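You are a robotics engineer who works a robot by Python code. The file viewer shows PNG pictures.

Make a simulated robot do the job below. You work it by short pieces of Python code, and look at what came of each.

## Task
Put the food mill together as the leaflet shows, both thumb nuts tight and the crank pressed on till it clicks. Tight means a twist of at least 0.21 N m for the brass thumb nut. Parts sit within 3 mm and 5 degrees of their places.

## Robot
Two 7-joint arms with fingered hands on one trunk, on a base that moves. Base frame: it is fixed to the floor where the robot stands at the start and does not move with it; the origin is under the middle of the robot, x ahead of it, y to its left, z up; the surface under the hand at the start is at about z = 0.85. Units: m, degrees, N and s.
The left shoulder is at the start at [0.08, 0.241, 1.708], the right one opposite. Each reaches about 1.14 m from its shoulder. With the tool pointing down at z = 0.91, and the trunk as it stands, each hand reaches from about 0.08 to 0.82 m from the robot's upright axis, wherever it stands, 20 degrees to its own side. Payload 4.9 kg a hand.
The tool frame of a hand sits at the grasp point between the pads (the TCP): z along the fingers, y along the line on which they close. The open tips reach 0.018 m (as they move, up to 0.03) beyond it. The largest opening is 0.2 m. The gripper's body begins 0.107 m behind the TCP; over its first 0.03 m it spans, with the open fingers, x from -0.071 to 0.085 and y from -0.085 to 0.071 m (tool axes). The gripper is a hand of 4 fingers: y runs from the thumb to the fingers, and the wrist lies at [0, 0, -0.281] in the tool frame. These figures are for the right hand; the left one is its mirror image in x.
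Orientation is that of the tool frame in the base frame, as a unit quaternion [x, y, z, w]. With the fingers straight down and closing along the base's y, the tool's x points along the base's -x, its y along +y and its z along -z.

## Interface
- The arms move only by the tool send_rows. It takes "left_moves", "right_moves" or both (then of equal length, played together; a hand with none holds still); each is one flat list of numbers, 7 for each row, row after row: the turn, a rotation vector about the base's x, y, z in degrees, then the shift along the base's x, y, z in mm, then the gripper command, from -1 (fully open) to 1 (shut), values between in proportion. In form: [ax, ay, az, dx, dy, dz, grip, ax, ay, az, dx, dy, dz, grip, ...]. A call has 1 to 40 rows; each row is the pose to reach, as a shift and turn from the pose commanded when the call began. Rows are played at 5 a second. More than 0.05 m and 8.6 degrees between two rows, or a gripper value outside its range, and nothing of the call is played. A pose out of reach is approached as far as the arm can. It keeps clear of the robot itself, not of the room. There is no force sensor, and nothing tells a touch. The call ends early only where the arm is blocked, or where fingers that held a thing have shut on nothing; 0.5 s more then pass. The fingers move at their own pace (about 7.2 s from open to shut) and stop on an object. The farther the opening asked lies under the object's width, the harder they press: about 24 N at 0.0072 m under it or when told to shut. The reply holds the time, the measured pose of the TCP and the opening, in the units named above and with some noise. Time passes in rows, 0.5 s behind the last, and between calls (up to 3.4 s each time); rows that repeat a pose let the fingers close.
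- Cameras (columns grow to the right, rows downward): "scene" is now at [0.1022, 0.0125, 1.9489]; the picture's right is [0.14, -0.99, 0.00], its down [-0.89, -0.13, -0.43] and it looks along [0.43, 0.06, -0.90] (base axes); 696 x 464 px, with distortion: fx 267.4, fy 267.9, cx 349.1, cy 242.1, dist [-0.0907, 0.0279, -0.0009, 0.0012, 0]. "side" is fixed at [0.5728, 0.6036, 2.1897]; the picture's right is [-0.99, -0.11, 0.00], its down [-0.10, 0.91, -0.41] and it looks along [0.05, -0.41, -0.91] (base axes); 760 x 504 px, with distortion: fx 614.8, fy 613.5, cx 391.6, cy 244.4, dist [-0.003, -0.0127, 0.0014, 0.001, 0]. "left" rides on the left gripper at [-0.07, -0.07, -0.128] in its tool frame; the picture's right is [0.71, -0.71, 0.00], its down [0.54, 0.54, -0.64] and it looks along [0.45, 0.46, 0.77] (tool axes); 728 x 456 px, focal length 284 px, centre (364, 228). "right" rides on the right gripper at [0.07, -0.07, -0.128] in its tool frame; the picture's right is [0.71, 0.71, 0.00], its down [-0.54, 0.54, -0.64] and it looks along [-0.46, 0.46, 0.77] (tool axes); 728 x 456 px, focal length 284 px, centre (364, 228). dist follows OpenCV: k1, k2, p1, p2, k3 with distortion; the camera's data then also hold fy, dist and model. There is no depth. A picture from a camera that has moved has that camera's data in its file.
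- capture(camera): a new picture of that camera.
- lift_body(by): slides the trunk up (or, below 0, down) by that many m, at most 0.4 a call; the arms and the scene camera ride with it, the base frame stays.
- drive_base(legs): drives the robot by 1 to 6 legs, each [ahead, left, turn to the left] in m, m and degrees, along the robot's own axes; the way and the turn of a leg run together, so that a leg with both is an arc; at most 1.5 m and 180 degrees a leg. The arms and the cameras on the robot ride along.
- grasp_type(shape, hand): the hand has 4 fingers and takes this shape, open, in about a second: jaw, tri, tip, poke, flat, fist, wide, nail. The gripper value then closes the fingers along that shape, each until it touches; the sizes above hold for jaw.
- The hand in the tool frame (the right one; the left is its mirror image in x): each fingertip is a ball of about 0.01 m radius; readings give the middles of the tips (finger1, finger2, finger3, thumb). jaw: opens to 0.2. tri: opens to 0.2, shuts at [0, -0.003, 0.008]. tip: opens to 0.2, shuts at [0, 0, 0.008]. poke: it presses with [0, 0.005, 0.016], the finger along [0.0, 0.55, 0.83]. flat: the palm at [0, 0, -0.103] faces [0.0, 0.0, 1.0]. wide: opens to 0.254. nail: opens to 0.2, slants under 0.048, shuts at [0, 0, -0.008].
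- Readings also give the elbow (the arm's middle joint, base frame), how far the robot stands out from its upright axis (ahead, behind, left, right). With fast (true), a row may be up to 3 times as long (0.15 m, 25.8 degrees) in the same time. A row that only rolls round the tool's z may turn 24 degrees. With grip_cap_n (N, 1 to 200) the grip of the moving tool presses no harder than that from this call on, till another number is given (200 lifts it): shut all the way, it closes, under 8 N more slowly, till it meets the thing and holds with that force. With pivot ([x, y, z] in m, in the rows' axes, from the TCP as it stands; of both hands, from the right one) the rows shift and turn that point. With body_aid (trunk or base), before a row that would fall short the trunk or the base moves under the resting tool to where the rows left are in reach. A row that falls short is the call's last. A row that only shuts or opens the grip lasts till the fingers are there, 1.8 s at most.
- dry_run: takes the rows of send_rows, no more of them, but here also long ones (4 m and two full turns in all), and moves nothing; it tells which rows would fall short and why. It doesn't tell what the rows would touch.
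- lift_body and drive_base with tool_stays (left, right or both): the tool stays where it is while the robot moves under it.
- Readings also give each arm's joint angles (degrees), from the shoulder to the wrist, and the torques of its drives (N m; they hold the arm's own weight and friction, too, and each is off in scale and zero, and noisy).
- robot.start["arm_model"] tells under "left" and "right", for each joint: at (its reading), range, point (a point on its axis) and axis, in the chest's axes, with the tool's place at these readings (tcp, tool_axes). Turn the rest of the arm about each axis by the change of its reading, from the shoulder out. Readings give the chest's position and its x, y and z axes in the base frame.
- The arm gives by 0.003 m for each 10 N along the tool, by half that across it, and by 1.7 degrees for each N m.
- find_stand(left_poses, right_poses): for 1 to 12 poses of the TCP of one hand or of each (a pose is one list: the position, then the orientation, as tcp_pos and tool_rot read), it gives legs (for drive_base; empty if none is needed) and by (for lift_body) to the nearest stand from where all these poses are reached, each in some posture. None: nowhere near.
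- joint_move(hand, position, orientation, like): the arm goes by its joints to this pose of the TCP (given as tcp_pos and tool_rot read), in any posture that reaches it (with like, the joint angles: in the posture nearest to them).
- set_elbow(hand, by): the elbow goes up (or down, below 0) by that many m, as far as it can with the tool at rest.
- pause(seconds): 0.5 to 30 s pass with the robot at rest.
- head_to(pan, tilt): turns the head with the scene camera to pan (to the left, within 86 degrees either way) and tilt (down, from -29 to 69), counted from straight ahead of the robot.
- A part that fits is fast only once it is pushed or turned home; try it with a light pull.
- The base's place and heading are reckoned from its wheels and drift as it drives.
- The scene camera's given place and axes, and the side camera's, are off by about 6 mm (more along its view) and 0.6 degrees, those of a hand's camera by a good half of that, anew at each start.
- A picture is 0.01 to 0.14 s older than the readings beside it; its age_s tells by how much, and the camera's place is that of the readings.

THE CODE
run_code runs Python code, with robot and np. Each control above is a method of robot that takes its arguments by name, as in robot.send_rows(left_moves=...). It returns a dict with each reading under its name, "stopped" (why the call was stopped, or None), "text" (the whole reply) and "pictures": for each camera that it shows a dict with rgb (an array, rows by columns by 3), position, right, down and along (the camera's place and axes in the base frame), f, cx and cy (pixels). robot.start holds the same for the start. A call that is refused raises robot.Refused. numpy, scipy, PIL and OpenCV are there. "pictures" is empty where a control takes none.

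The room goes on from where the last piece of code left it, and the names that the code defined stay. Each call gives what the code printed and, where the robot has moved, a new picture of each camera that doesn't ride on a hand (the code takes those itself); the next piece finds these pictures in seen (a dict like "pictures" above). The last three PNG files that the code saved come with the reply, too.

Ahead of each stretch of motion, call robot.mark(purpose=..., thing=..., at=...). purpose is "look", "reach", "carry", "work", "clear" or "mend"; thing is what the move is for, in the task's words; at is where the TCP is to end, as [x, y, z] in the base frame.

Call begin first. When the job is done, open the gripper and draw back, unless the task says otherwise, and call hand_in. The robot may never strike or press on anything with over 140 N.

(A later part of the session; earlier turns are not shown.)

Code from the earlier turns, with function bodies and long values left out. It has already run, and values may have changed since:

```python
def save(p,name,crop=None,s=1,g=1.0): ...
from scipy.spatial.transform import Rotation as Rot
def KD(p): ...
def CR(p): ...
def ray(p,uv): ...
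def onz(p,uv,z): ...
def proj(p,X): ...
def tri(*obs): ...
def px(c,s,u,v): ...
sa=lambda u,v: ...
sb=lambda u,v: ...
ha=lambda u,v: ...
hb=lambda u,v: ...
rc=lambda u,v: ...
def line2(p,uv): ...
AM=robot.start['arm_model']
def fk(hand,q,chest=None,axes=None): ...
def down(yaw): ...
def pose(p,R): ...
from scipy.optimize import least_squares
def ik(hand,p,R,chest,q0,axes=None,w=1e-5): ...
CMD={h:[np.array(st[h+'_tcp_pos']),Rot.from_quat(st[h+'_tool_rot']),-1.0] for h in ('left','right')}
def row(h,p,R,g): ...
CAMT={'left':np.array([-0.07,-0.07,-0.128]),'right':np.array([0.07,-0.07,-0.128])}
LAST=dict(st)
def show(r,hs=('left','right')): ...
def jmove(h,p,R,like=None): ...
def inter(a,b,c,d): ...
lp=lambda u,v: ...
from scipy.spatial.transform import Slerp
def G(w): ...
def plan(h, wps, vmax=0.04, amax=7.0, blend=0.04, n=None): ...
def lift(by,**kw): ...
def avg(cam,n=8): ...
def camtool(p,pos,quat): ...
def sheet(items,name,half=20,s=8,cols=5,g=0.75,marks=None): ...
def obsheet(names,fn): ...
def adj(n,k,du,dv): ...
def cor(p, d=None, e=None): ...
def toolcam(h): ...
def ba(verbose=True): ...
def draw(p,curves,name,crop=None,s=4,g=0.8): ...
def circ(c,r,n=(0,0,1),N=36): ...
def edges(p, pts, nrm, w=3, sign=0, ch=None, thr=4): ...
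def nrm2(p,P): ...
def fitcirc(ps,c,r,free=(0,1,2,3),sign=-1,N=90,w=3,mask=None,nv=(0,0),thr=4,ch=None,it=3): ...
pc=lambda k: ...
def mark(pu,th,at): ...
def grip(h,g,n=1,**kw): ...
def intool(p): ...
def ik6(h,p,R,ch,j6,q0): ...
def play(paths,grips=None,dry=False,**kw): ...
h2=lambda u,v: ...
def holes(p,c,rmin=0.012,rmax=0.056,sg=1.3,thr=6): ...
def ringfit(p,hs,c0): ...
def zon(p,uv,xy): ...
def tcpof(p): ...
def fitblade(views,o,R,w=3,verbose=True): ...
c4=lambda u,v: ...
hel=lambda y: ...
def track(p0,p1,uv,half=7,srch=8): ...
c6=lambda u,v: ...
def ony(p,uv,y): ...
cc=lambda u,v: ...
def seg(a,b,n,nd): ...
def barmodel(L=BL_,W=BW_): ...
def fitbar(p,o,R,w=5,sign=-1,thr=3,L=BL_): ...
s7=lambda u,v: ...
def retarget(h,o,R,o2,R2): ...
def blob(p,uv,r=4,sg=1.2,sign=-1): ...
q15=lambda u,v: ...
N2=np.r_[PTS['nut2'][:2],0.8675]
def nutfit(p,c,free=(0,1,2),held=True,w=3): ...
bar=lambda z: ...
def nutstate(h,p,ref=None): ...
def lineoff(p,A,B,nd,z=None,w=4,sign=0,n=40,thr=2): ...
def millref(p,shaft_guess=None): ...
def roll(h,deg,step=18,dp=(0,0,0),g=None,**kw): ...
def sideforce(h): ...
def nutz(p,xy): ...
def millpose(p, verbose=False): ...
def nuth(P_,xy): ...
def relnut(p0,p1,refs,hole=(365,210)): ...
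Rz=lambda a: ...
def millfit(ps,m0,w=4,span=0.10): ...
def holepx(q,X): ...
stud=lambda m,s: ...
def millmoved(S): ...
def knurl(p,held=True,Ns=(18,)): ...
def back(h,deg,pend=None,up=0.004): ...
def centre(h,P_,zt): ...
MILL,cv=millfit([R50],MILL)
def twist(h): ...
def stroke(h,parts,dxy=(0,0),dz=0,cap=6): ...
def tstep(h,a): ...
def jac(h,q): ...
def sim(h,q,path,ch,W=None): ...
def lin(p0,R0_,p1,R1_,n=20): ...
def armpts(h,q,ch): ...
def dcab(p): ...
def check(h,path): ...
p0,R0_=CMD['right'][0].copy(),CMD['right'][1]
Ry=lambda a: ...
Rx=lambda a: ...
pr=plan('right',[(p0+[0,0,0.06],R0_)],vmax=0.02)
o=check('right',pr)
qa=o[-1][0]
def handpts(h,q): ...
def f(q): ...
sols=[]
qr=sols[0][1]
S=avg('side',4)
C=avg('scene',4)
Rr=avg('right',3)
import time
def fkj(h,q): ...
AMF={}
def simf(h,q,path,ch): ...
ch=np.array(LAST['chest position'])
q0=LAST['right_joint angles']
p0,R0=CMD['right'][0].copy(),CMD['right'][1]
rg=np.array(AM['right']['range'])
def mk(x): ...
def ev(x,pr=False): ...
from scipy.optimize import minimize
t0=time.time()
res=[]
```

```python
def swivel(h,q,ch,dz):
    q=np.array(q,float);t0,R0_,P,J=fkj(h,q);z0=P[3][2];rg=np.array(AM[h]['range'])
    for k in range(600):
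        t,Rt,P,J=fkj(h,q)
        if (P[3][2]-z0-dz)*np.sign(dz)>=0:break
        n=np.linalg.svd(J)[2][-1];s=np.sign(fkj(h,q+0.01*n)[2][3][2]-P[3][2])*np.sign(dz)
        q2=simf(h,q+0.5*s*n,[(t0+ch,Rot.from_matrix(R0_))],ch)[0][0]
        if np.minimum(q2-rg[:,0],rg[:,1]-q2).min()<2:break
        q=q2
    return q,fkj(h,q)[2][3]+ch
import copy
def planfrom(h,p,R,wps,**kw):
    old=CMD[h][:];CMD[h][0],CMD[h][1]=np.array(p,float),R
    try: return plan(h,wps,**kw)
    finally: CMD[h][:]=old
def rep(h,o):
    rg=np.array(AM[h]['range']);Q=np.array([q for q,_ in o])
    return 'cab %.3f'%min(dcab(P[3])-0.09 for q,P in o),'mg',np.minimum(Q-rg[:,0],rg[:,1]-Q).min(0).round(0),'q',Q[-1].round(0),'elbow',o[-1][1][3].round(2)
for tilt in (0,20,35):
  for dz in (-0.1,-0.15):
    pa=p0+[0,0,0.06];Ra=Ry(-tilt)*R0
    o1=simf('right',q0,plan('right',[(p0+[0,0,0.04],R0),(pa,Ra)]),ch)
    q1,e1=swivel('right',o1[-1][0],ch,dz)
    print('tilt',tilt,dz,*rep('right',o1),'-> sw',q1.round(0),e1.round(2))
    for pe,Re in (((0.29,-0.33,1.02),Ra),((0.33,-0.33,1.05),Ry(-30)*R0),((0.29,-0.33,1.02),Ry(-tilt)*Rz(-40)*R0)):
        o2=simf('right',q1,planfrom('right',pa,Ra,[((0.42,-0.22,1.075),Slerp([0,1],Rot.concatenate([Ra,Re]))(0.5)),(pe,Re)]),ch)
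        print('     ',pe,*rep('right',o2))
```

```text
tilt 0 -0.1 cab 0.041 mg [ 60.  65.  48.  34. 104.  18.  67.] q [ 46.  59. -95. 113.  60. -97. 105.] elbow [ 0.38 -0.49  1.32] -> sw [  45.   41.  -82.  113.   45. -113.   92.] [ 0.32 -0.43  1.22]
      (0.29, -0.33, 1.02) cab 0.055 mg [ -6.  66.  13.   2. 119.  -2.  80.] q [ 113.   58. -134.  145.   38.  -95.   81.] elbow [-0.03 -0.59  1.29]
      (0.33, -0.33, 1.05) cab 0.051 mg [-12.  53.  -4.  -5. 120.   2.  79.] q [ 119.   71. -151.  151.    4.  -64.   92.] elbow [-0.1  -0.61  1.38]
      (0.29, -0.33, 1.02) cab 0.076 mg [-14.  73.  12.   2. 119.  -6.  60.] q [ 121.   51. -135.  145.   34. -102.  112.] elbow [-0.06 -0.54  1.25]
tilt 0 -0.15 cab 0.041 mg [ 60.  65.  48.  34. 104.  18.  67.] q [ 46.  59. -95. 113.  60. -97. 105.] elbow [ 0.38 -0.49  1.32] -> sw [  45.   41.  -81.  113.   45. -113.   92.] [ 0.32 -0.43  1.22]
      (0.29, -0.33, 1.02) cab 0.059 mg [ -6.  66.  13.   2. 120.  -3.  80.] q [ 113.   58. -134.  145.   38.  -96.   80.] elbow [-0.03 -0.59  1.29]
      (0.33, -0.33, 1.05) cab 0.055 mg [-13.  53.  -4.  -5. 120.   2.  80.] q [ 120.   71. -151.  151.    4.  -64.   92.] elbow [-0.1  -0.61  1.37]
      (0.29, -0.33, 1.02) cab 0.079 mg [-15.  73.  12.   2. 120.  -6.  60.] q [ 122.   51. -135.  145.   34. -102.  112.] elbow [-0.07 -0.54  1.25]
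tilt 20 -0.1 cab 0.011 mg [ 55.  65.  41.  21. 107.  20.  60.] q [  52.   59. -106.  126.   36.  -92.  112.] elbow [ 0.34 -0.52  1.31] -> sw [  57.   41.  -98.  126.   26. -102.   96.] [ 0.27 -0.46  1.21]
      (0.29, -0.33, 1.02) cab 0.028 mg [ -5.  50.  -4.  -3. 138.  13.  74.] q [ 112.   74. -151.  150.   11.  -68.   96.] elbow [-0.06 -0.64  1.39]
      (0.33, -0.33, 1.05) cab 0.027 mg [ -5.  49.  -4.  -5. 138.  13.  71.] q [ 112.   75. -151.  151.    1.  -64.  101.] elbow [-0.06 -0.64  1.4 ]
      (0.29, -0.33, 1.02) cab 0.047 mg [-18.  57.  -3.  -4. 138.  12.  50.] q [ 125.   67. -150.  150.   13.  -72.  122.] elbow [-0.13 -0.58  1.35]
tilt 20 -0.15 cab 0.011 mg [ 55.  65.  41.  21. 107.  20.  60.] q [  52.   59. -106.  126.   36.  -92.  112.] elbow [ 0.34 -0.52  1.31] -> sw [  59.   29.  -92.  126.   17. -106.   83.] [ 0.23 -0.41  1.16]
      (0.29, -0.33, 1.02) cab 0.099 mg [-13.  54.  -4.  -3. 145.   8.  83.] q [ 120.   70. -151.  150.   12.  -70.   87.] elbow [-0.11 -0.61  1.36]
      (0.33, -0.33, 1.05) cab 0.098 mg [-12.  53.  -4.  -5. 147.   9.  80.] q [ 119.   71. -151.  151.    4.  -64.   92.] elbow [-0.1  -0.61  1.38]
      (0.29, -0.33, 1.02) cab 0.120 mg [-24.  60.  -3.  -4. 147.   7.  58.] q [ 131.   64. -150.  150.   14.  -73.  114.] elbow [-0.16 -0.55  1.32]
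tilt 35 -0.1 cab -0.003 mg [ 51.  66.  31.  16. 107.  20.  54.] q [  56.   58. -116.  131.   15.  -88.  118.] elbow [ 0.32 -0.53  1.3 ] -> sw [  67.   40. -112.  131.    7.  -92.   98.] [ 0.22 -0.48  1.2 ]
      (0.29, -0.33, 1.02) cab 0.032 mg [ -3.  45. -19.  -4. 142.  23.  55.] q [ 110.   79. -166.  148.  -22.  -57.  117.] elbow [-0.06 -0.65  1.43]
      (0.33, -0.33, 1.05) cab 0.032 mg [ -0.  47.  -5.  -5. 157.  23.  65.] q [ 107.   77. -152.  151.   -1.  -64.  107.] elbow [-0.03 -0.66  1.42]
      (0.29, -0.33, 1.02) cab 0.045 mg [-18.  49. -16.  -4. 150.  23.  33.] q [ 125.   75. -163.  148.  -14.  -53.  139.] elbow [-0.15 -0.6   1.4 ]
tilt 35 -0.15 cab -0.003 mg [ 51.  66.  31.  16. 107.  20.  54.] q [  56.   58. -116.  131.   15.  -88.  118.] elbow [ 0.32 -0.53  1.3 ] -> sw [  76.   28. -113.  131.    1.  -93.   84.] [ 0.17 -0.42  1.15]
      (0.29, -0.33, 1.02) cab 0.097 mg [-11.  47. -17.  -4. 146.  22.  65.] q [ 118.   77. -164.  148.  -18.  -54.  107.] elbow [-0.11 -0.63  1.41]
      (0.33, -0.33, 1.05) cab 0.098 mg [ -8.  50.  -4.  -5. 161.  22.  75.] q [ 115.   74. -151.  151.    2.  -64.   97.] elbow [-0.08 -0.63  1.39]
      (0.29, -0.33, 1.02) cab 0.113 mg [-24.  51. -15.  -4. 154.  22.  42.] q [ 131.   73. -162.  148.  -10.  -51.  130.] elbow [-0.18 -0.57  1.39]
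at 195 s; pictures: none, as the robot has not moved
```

```python
for pe in ((0.75,-0.27,1.36),(0.75,-0.22,1.36),(0.76,-0.2,1.38)):
    for dy in (0,-15,-30):
        print(pe,dy,end=' ')
        path=plan('right',[(p0+[0,0,0.04],R0),((0.68,-0.15,1.17),Rz(dy/2)*R0),(pe,Rz(dy)*R0)])
        o=check('right',path)
```

```text
(0.75, -0.27, 1.36) 0 right 15 rows; end [  42.   83.  -71.   88.   82. -109.   82.] elbow [ 0.44 -0.51  1.51] margins [60. 41. 47. 36. 82.  6. 69.] cab 0.023 leaf(arm) 0.202 leaf(hand) 0.055 wall 0.058
(0.75, -0.27, 1.36) -15 right 15 rows; end [  41.   81.  -69.   88.   80. -110.   97.] elbow [ 0.44 -0.51  1.5 ] margins [60. 43. 47. 36. 84.  5. 68.] cab 0.026 leaf(arm) 0.202 leaf(hand) 0.055 wall 0.058
(0.75, -0.27, 1.36) -30 right 15 rows; end [  41.   80.  -68.   88.   79. -112.  111.] elbow [ 0.44 -0.5   1.49] margins [60. 44. 47. 36. 85.  3. 60.] cab 0.03 leaf(arm) 0.202 leaf(hand) 0.055 wall 0.058
(0.75, -0.22, 1.36) 0 right 14 rows; end [  38.   83.  -71.   88.   82. -109.   86.] elbow [ 0.46 -0.48  1.51] margins [60. 41. 47. 36. 82.  6. 69.] cab 0.043 leaf(arm) 0.203 leaf(hand) 0.055 wall 0.061
(0.75, -0.22, 1.36) -15 right 14 rows; end [  37.   81.  -69.   88.   80. -110.  101.] elbow [ 0.46 -0.48  1.5 ] margins [60. 43. 47. 36. 84.  5. 68.] cab 0.043 leaf(arm) 0.203 leaf(hand) 0.055 wall 0.061
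(0.75, -0.22, 1.36) -30 right 14 rows; end [  37.   80.  -68.   88.   78. -112.  116.] elbow [ 0.46 -0.48  1.49] margins [60. 44. 47. 36. 86.  3. 56.] cab 0.043 leaf(arm) 0.203 leaf(hand) 0.055 wall 0.061
(0.76, -0.2, 1.38) 0 right 15 rows; end [  35.   84.  -70.   85.   82. -110.   86.] elbow [ 0.47 -0.47  1.53] margins [60. 40. 47. 36. 82.  5. 69.] cab 0.043 leaf(arm) 0.202 leaf(hand) 0.055 wall 0.053
(0.76, -0.2, 1.38) -15 right 15 rows; end [  34.   83.  -68.   85.   81. -111.  101.] elbow [ 0.47 -0.46  1.52] margins [60. 41. 47. 36. 83.  4. 68.] cab 0.043 leaf(arm) 0.202 leaf(hand) 0.055 wall 0.053
(0.76, -0.2, 1.38) -30 right 15 rows; end [  33.   82.  -67.   85.   79. -113.  116.] elbow [ 0.47 -0.46  1.51] margins [60. 42. 47. 36. 85.  2. 56.] cab 0.043 leaf(arm) 0.202 leaf(hand) 0.055 wall 0.052
at 195 s; pictures: none, as the robot has not moved
```

```python
pe=np.array([0.76,-0.2,1.35])
path=[(p0,R0)]+plan('right',[(p0+[0,0,0.05],R0),((0.68,-0.14,1.17),R0),(pe,R0)])
o=check('right',path)
r=play({'right':path},{'right':G(0.042)},dry=True);print(r if not isinstance(r,dict) else r['text'][:400])
mark('clear','first thumb nut',pe)
r=play({'right':path},{'right':[G(0.042)]*len(path)})
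S=avg('side',6);C=avg('scene',6);Rr=avg('right',6);millmoved(S)
save(S,'s.png',(340,60,540,220),5,0.8);save(Rr,'r.png',None,2,0.8)
```

```text
right 15 rows; end [  35.   82.  -71.   86.   80. -108.   86.] elbow [ 0.47 -0.47  1.51] margins [60. 42. 47. 36. 84.  7. 68.] cab 0.043 leaf(arm) 0.198 leaf(hand) 0.052 wall 0.053
15 rows: every row is in reach
right fingertips at the last pose, as now bent (base frame): [[0.772, -0.183, 1.343], [0.777, -0.21, 1.342], [0.749, -0.215, 1.342], [0.744, -0.186, 1.343]]
every row is in reach
right fingertips at the last pose, as now bent (base frame): [[0.772, -0.183, 1.343], [0.777, -0.21, 1.342], [0.749, -0.215, 1.342], [0.744, -0.186, 1.343]]
t 199.5 stopped None chest [0.0078, -0.0001, 1.5525] base [-0.0011, -0.002, -0.2]
right tcp [0.762, -0.1992, 1.3496] err mm [ 2.   0.8 -0.4] rot err [-0.31 -0.05  0.31] w 0.0416
   q [37.8, 90.4, -80.1, 87.7, 89.3, -99.8, 87.7] tq [0.0, 47.23, 18.84, 0.87, 0.06, 0.11, -0.02] elbow [0.4575, -0.479, 1.5607]
   stands out [0.833, 0.3, 0.476, 0.566]
   mill px shift: handle [-0.3  0.2] foot [ 0.  -0.3]
at 200 s; pictures: scene, side, s.png, r.png
```

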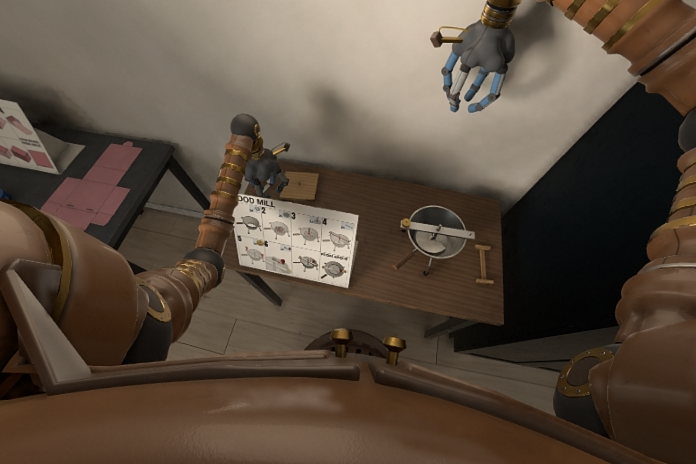

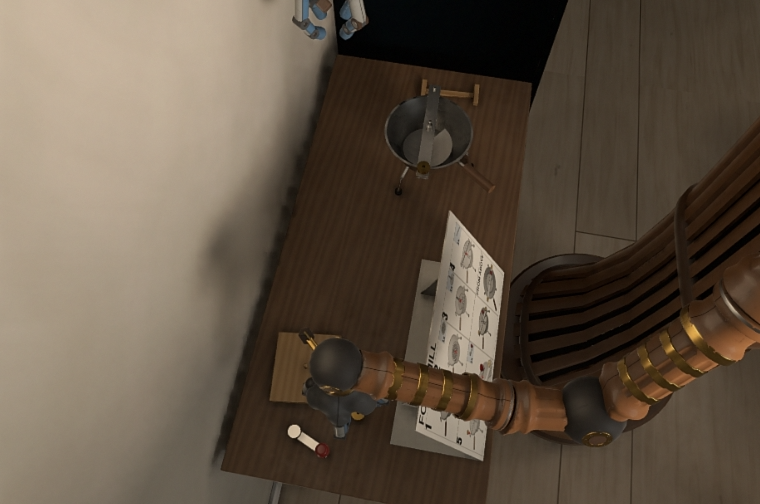

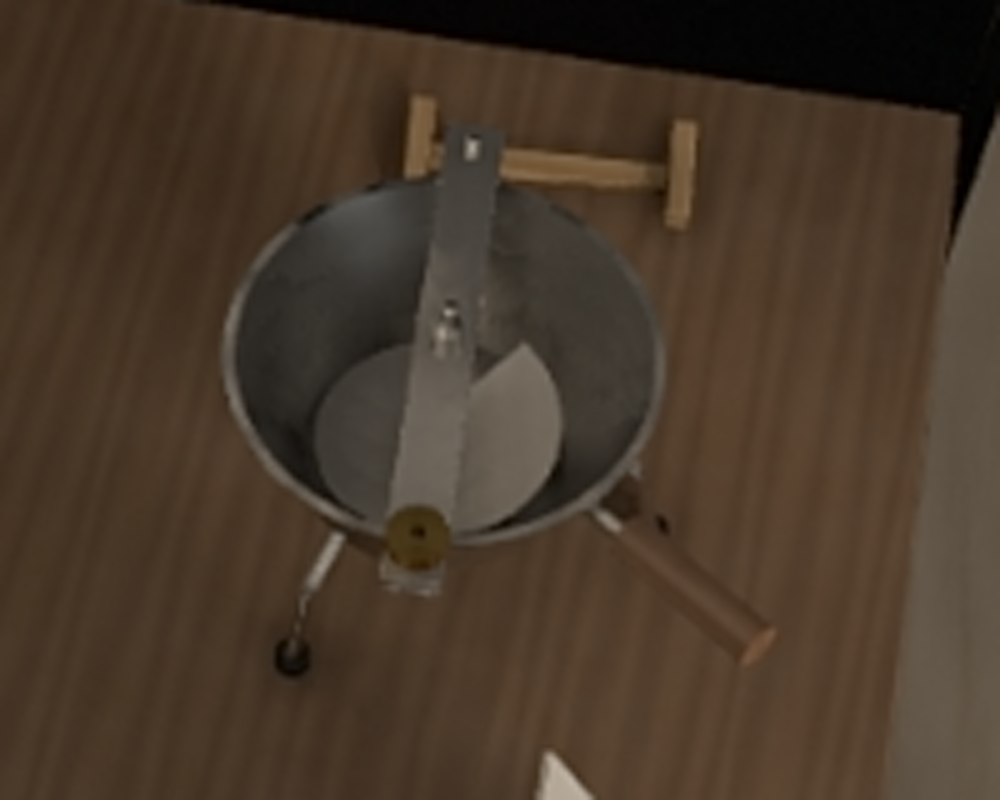

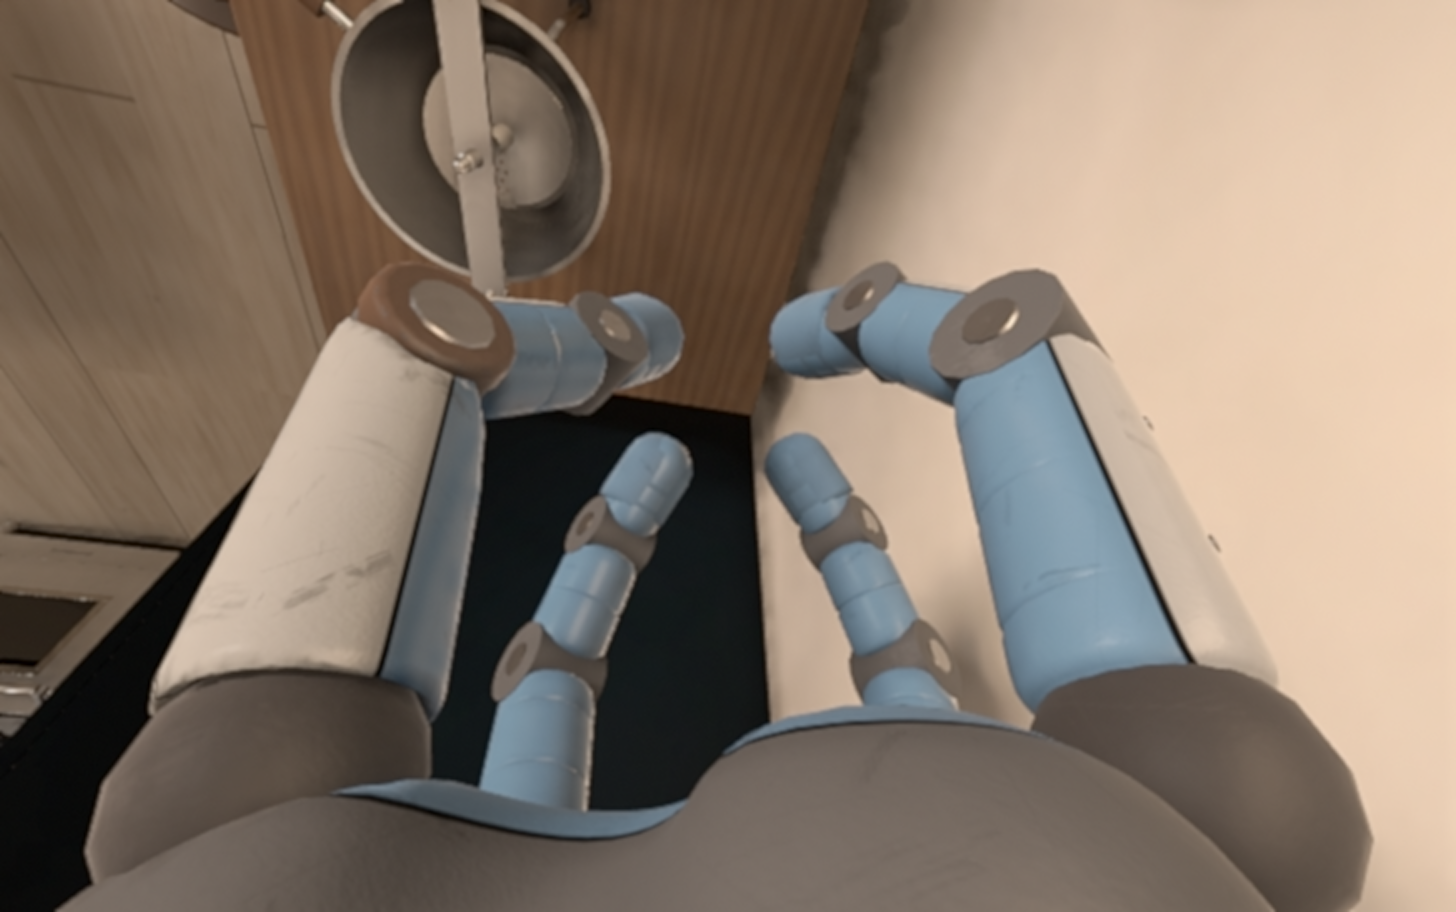

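```python
S40,C40,R40=S,C,Rr
for ps in ([S],[Rr],[C],[S,Rr,C]):
    m,cv=millfit(ps,MILL)
MILL2=m
L=avg('left',6);L40=L
draw(L,[circ([N2[0],N2[1],0.8675],0.015,N=24)],'l.png',(200,100,530,330),4)
q=cor(L);u=holepx(q,[N2[0],N2[1],0.8675]);print('N2',N2,'from left',onz(q,u,0.8675))
draw(S,[circ([*stud(m,-1),1.005],0.003,N=8),circ([*m[:2],1.025],0.004,N=8),circ([*stud(m,1),1.010],0.015,N=18)]+cv,'s.png',(375,75,485,185),9)
ch=np.array(LAST['chest position']);ql=LAST['left_joint angles']
def chk(h,q,path,ch=None):
    old=LAST[h+'_joint angles'];LAST[h+'_joint angles']=list(q)
    try: return check(h,path)
    finally: LAST[h+'_joint angles']=old
for dz in (0.12,0.17,0.22):
    q1,e1=swivel('left',ql,ch,dz);print(dz,q1.round(0),e1.round(2))
    o=chk('left',q1,plan('left',[((N2[0]+0.003,N2[1]-0.002,0.92),down(0)),((N2[0],N2[1],0.870),down(0))]))
```

```text
mill [ 0.5716 -0.2365 -2.1064] studs [[0.5757, -0.1243], [0.5675, -0.3487]] mad 0.2 240
mill [ 0.5709 -0.2355 -2.0681] studs [[0.575, -0.1233], [0.5669, -0.3477]] mad 0.2 257
mill [ 0.5724 -0.2369 -1.3614] studs [[0.575, -0.1247], [0.5697, -0.3492]] mad 0.3 171
mill [ 0.5712 -0.2359 -2.1106] studs [[0.5753, -0.1237], [0.567, -0.3481]] mad 0.3 668
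  circ [0.6579 0.4004 0.8675 0.003  0.     0.    ] n [24] mad 0.09
N2 [0.6588 0.399  0.8675] from left [0.6579 0.4004 0.8675]
0.12 [ 62.  55. -91.  88.  55. -88. 117.] [0.29 0.54 1.3 ]
left 5 rows; end [ 62.  49. -95.  78.  51. -78. 112.] elbow [0.28 0.52 1.26] margins [ 44.  70.  52.  61. 110.  28.  56.] cab 0.781 leaf(arm) 0.01 leaf(hand) 0.044 wall 0.16
0.17 [  61.   63. -100.   88.   63.  -81.  121.] [0.31 0.57 1.35]
left 5 rows; end [  60.   57. -104.   78.   59.  -72.  116.] elbow [0.3  0.54 1.3 ] margins [ 45.  62.  43.  61. 101.  36.  52.] cab 0.781 leaf(arm) 0.024 leaf(hand) 0.044 wall 0.16
0.22 [  59.   71. -108.   88.   71.  -72.  125.] [0.33 0.58 1.4 ]
left 5 rows; end [  58.   64. -112.   78.   67.  -65.  120.] elbow [0.32 0.55 1.34] margins [48. 54. 35. 61. 94. 44. 48.] cab 0.781 leaf(arm) 0.036 leaf(hand) 0.044 wall 0.16
at 200 s; pictures: l.png, s.png
```

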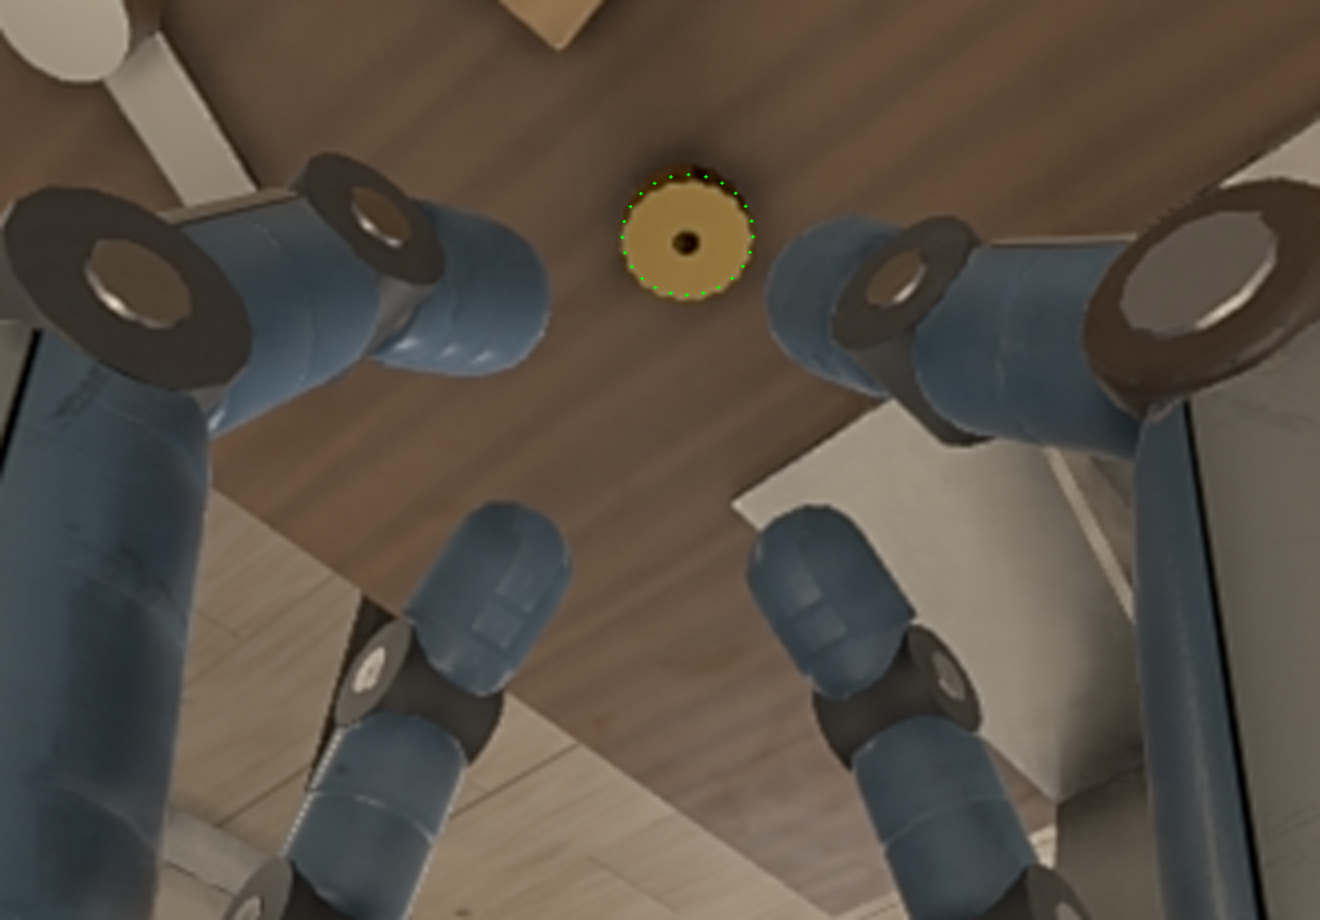

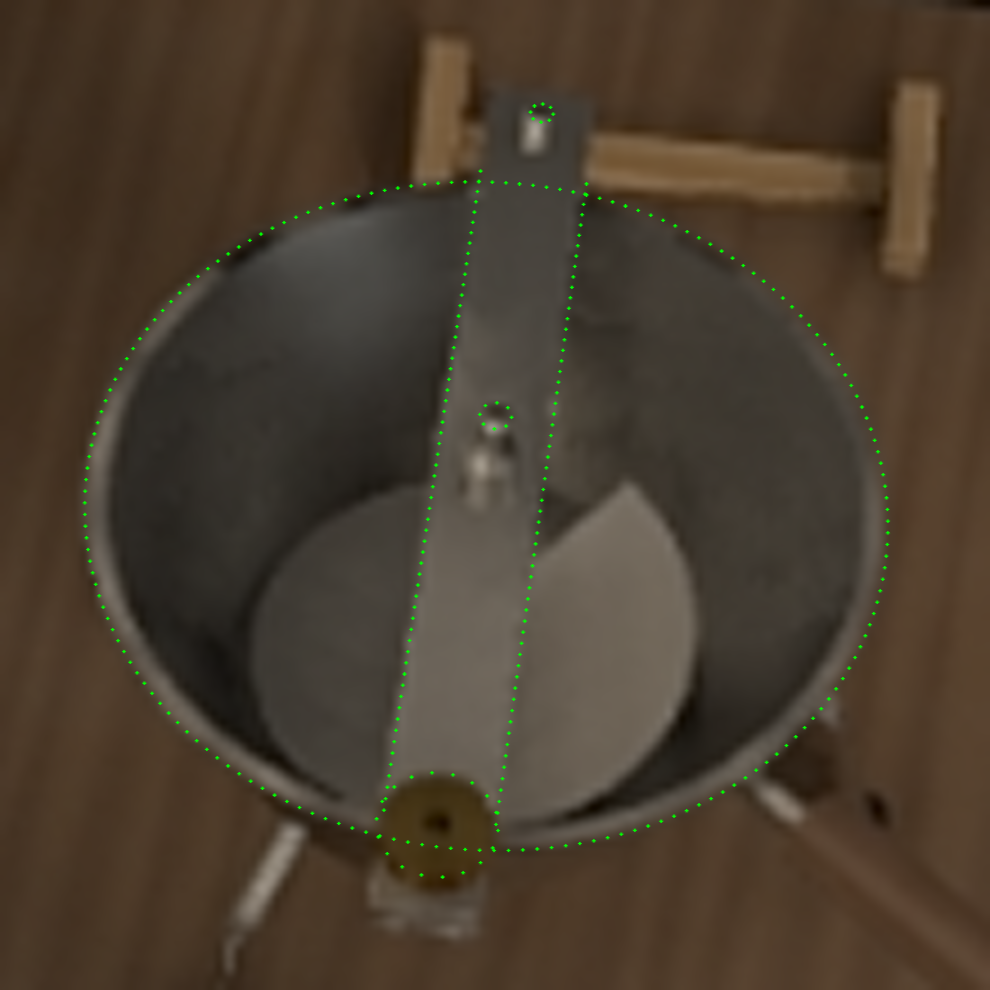

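```python
MILL=MILL2;RS=stud(MILL,-1)
pn=np.array([0.6580,0.3987,0.8703])
mark('reach','second thumb nut',pn)
r=robot.set_elbow(hand='left',by=0.21);show(r,['left'])
path=plan('left',[((pn[0]+0.001,pn[1],0.915),down(0)),(pn,down(0))],vmax=0.025)
o=check('left',path)
assert r['left_elbow'][2]>1.34
r=play({'left':path},{'left':G(0.042)})
L=avg('left',6);d,u=centre('left',L,0.8675);print(r['left_fingertips']);save(L,'l.png',(200,100,530,330),4,0.8)
```

```text
t 202.3 stopped None chest [0.0075, 0.0011, 1.5539] base [-0.001, -0.002, -0.2]
left tcp [0.6754, 0.3925, 0.9749] err mm [ 0.4  2.5 -0.1] rot err [-0.11  0.11 -0.34] w 0.0499
   q [60.0, 69.3, -106.1, 88.3, 68.9, -74.1, 123.9] tq [1.51, 20.83, 16.11, 6.17, 0.04, -0.06, 0.28] elbow [0.3225, 0.582, 1.3872]
left 7 rows; end [  58.   62. -111.   78.   65.  -66.  120.] elbow [0.32 0.55 1.33] margins [47. 56. 36. 61. 95. 42. 49.] cab 0.782 leaf(arm) 0.033 leaf(hand) 0.043 wall 0.159
t 204.2 stopped None chest [0.0087, 0.001, 1.5524] base [-0.001, -0.002, -0.2]
left tcp [0.6575, 0.3985, 0.869] err mm [-0.5 -0.2 -1.3] rot err [-0.11  0.23 -0.34] w 0.0425
   q [59.3, 62.5, -110.9, 79.4, 64.6, -66.5, 120.3] tq [1.67, 20.48, 15.72, 6.84, -0.11, -0.05, 0.26] elbow [0.3155, 0.5568, 1.3349]
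   stands out [0.833, 0.3, 0.64, 0.566]
  circ [0.658  0.3992 0.8675 0.003  0.     0.    ] n [24] mad 0.1
   nut - tcp mm [ 1.6  0.3 -3.1] tcp [0.6564 0.3989 0.8706]
[[-0.0301, -0.0004, 0.0087], [-0.0004, 0.0291, 0.0089], [0.0303, 0.001, 0.0079], [0.0004, -0.0321, 0.0079]]
at 204 s; pictures: scene, side, l.png
```

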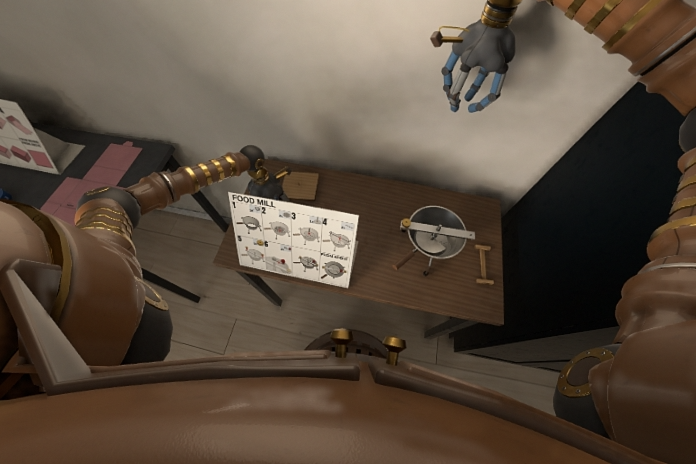

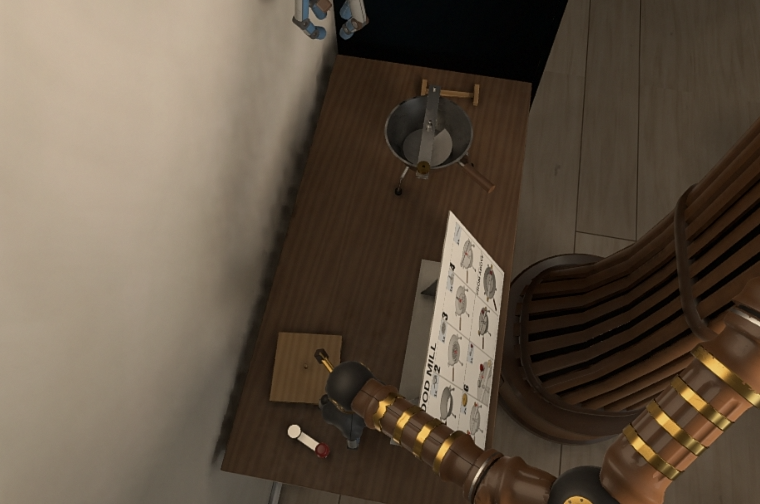

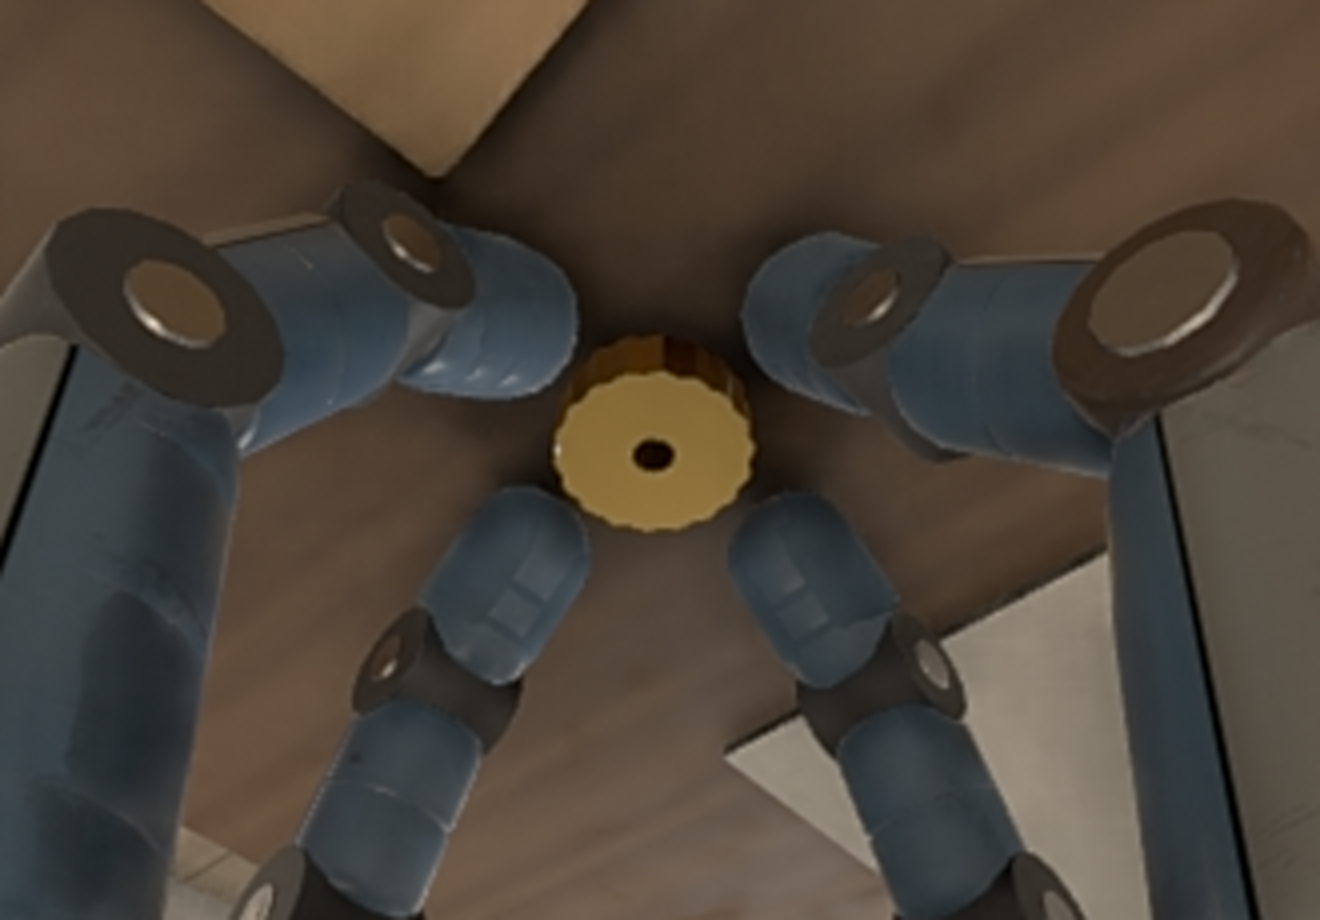

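```python
pn2=pn+[0.001,0,0]
r=play({'left':[(pn2,down(0))]*2},{'left':1},grip_cap_n=12);print(r['left_fingertips'])
L=avg('left',6);L41=L;d,u=centre('left',L,0.8675);print(u);knurl(L);save(L,'l.png',(200,100,530,330),4,0.8)
def armgap(o):
    ch=np.array(LAST['chest position']);B=armpts('right',np.array(LAST['right_joint angles']),ch)
    return round(min(np.linalg.norm(p-b)-r-s for q,_ in o for p,r in armpts('left',q,ch) for b,s in B),3)
for yw in (0,-10,-20):
    path=plan('left',[((0.662,0.397,0.93),down(0)),((0.675,0.33,1.05),down(yw*0.2)),((0.66,0.0,1.085),down(yw*0.7)),((0.585,-0.30,1.08),down(yw)),((RS[0],RS[1]-0.001,1.06),down(yw)),((RS[0],RS[1]-0.001,1.036),down(yw))])
    o=check('left',path);print('gap to right arm',armgap(o))
    pe,Re=path[-1]
    o2=chk('left',o[-1][0],[(pe,Re*Rz(a)) for a in np.arange(15,361,15)]);print('   gap',armgap(o2))
```

```text
t 205.1 stopped None chest [0.0085, 0.0008, 1.5524] base [-0.001, -0.002, -0.2]
left tcp [0.6588, 0.3987, 0.8703] err mm [-0.2  0.   0. ] rot err [-0.11  0.11 -0.34] w 0.0223
   q [59.1, 62.5, -110.7, 79.2, 64.6, -66.6, 120.2] tq [1.51, 20.47, 14.2, 6.23, -0.03, -0.22, 0.25] elbow [0.3155, 0.5568, 1.3349]
   stands out [0.833, 0.3, 0.64, 0.566]
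[[-0.023, -0.0002, 0.0084], [0.0005, 0.0231, 0.0093], [0.0228, 0.0001, 0.0081], [0.0003, -0.0221, 0.0097]]
  circ [0.6559 0.3997 0.8675 0.003  0.     0.    ] n [24] mad 0.1
   nut - tcp mm [ 0.1  1.1 -3.7] tcp [0.6559 0.3986 0.8712]
[363.8668 214.9277]
  circ [-0.0002  0.001   0.0035  0.003   0.      0.    ] n [24] mad 0.1
   knurl (N,amp,phase deg) [(18, 0.16, -7.0)] hole [363.9 214.9]
left 30 rows; end [-22.  69. -87.  56.  72. -81. 169.] elbow [0.45 0.04 1.4 ] margins [47. 52. 36. 49. 92. 28.  1.] cab 0.187 leaf(arm) 0.036 leaf(hand) 0.039 wall 0.147
gap to right arm 0.013
left 24 rows; end [ -23.   77. -102.   56.   85.  -73. -189.] elbow [0.46 0.03 1.44] margins [ 84.  47.  45.  54.  79.  35. -17.] cab 0.151 leaf(arm) 0.198 leaf(hand) 0.261 wall 0.191
   gap 0.081
left 30 rows; end [-22.  70. -88.  56.  72. -80. 159.] elbow [0.45 0.04 1.4 ] margins [47. 51. 36. 49. 91. 29. 10.] cab 0.174 leaf(arm) 0.036 leaf(hand) 0.039 wall 0.156
gap to right arm 0.013
left 24 rows; end [ -23.   77. -102.   56.   86.  -73. -199.] elbow [0.46 0.03 1.44] margins [ 84.  47.  45.  54.  78.  36. -27.] cab 0.151 leaf(arm) 0.201 leaf(hand) 0.26 wall 0.192
   gap 0.08
left 30 rows; end [-22.  70. -89.  56.  73. -80. 150.] elbow [0.46 0.04 1.4 ] margins [47. 51. 36. 49. 90. 30. 19.] cab 0.164 leaf(arm) 0.036 leaf(hand) 0.039 wall 0.159
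gap to right arm 0.013
left 24 rows; end [ -23.   77. -102.   56.   86.  -72. -209.] elbow [0.46 0.03 1.44] margins [ 84.  47.  45.  54.  78.  36. -37.] cab 0.151 leaf(arm) 0.203 leaf(hand) 0.26 wall 0.191
   gap 0.08
at 205 s; pictures: scene, side, l.png
```

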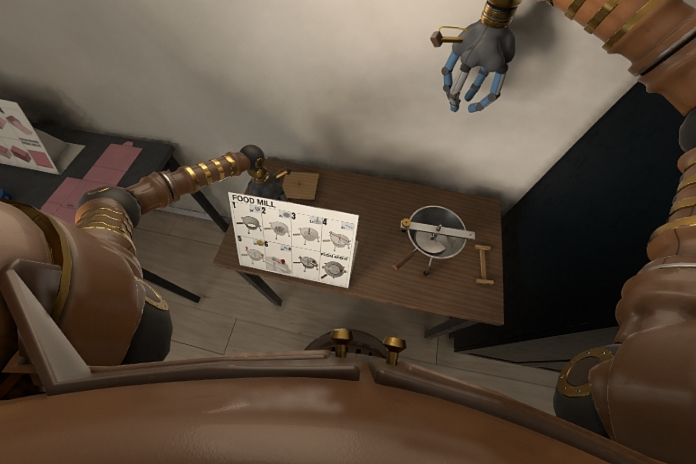

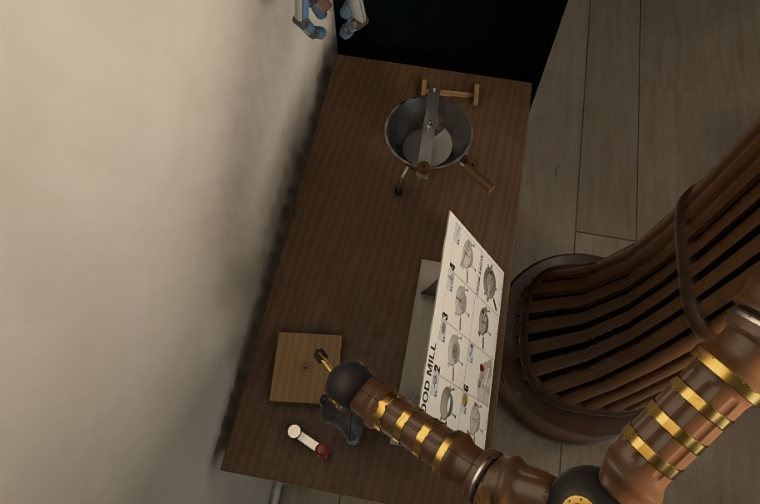

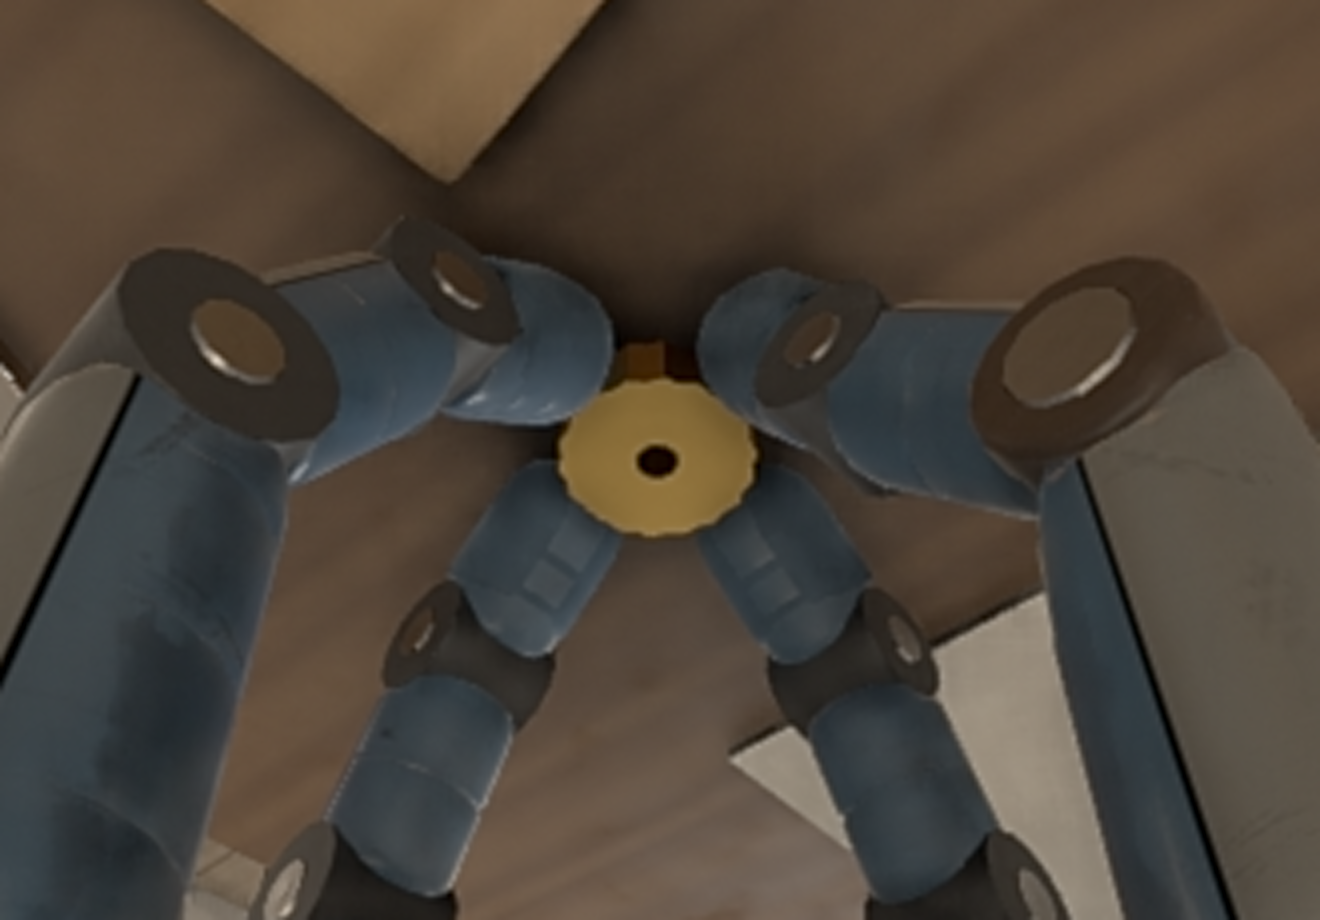

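```python
yw=-12
ph=np.array([RS[0],RS[1]-0.001,1.036])
path=plan('left',[((0.662,0.397,0.93),down(0)),((0.67,0.33,1.06),down(yw*0.2)),((0.645,0.08,1.09),down(yw*0.6)),((0.565,-0.10,1.08),down(yw*0.9)),((0.562,-0.30,1.072),down(yw)),((ph[0],ph[1],1.056),down(yw)),(ph,down(yw))])
o=check('left',path);g=armgap(o);print('gap to right arm',g)
r=play({'left':path},dry=True)
assert g>0.05
mark('carry','second thumb nut',[ph[0],ph[1],1.014])
r=play({'left':path});print(r['left_fingertips'])
L=avg('left',8);L42=L;S=avg('side',6);C=avg('scene',6);Rr=avg('right',6);nutstate('left',L);knurl(L);sideforce('left')
save(L,'l.png',(200,100,530,330),4,0.7);save(L,'l2.png',None,2,0.7)
```

```text
left 31 rows; end [-22.  69. -88.  56.  72. -80. 157.] elbow [0.45 0.04 1.4 ] margins [47. 51. 36. 45. 92. 28.  7.] cab 0.172 leaf(arm) 0.036 leaf(hand) 0.017 wall 0.162
gap to right arm 0.063
31 rows: every row is in reach
left fingertips at the last pose, as now bent (base frame): [[0.589, -0.353, 1.028], [0.572, -0.326, 1.027], [0.544, -0.344, 1.028], [0.562, -0.37, 1.027]]
t 212.3 stopped None chest [0.0083, -0.0036, 1.5528] base [-0.001, -0.002, -0.2]
left tcp [0.5666, -0.3478, 1.0354] err mm [-0.4  1.3 -0.6] rot err [-0.13 -0.1  -0.29] w 0.0235
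   q [-21.3, 69.4, -87.9, 58.3, 70.9, -80.7, 158.5] tq [0.98, 26.66, 14.25, 6.61, 0.07, -0.1, 0.27] elbow [0.4547, 0.0519, 1.3967]
   stands out [0.833, 0.3, 0.338, 0.569]
[[-0.0209, -0.0001, 0.0067], [-0.0003, 0.0212, 0.0078], [0.0216, -0.0002, 0.007], [0.0, -0.0213, 0.0077]]
tcp [ 0.567  -0.3481  1.0349] err [-0.   1.  -1.1] tilt [ 0.17 -0.18] hole px [364.1 215.7]
  circ [0.0001 0.0015 0.0035 0.003  0.     0.    ] n [24] mad 0.27
   knurl (N,amp,phase deg) [(18, 0.21, 8.9)] hole [363.5 215.7]
   hand pushes with [-0.1 -0.1] N; twist 0.01
at 212 s; pictures: scene, side, l.png, l2.png
```

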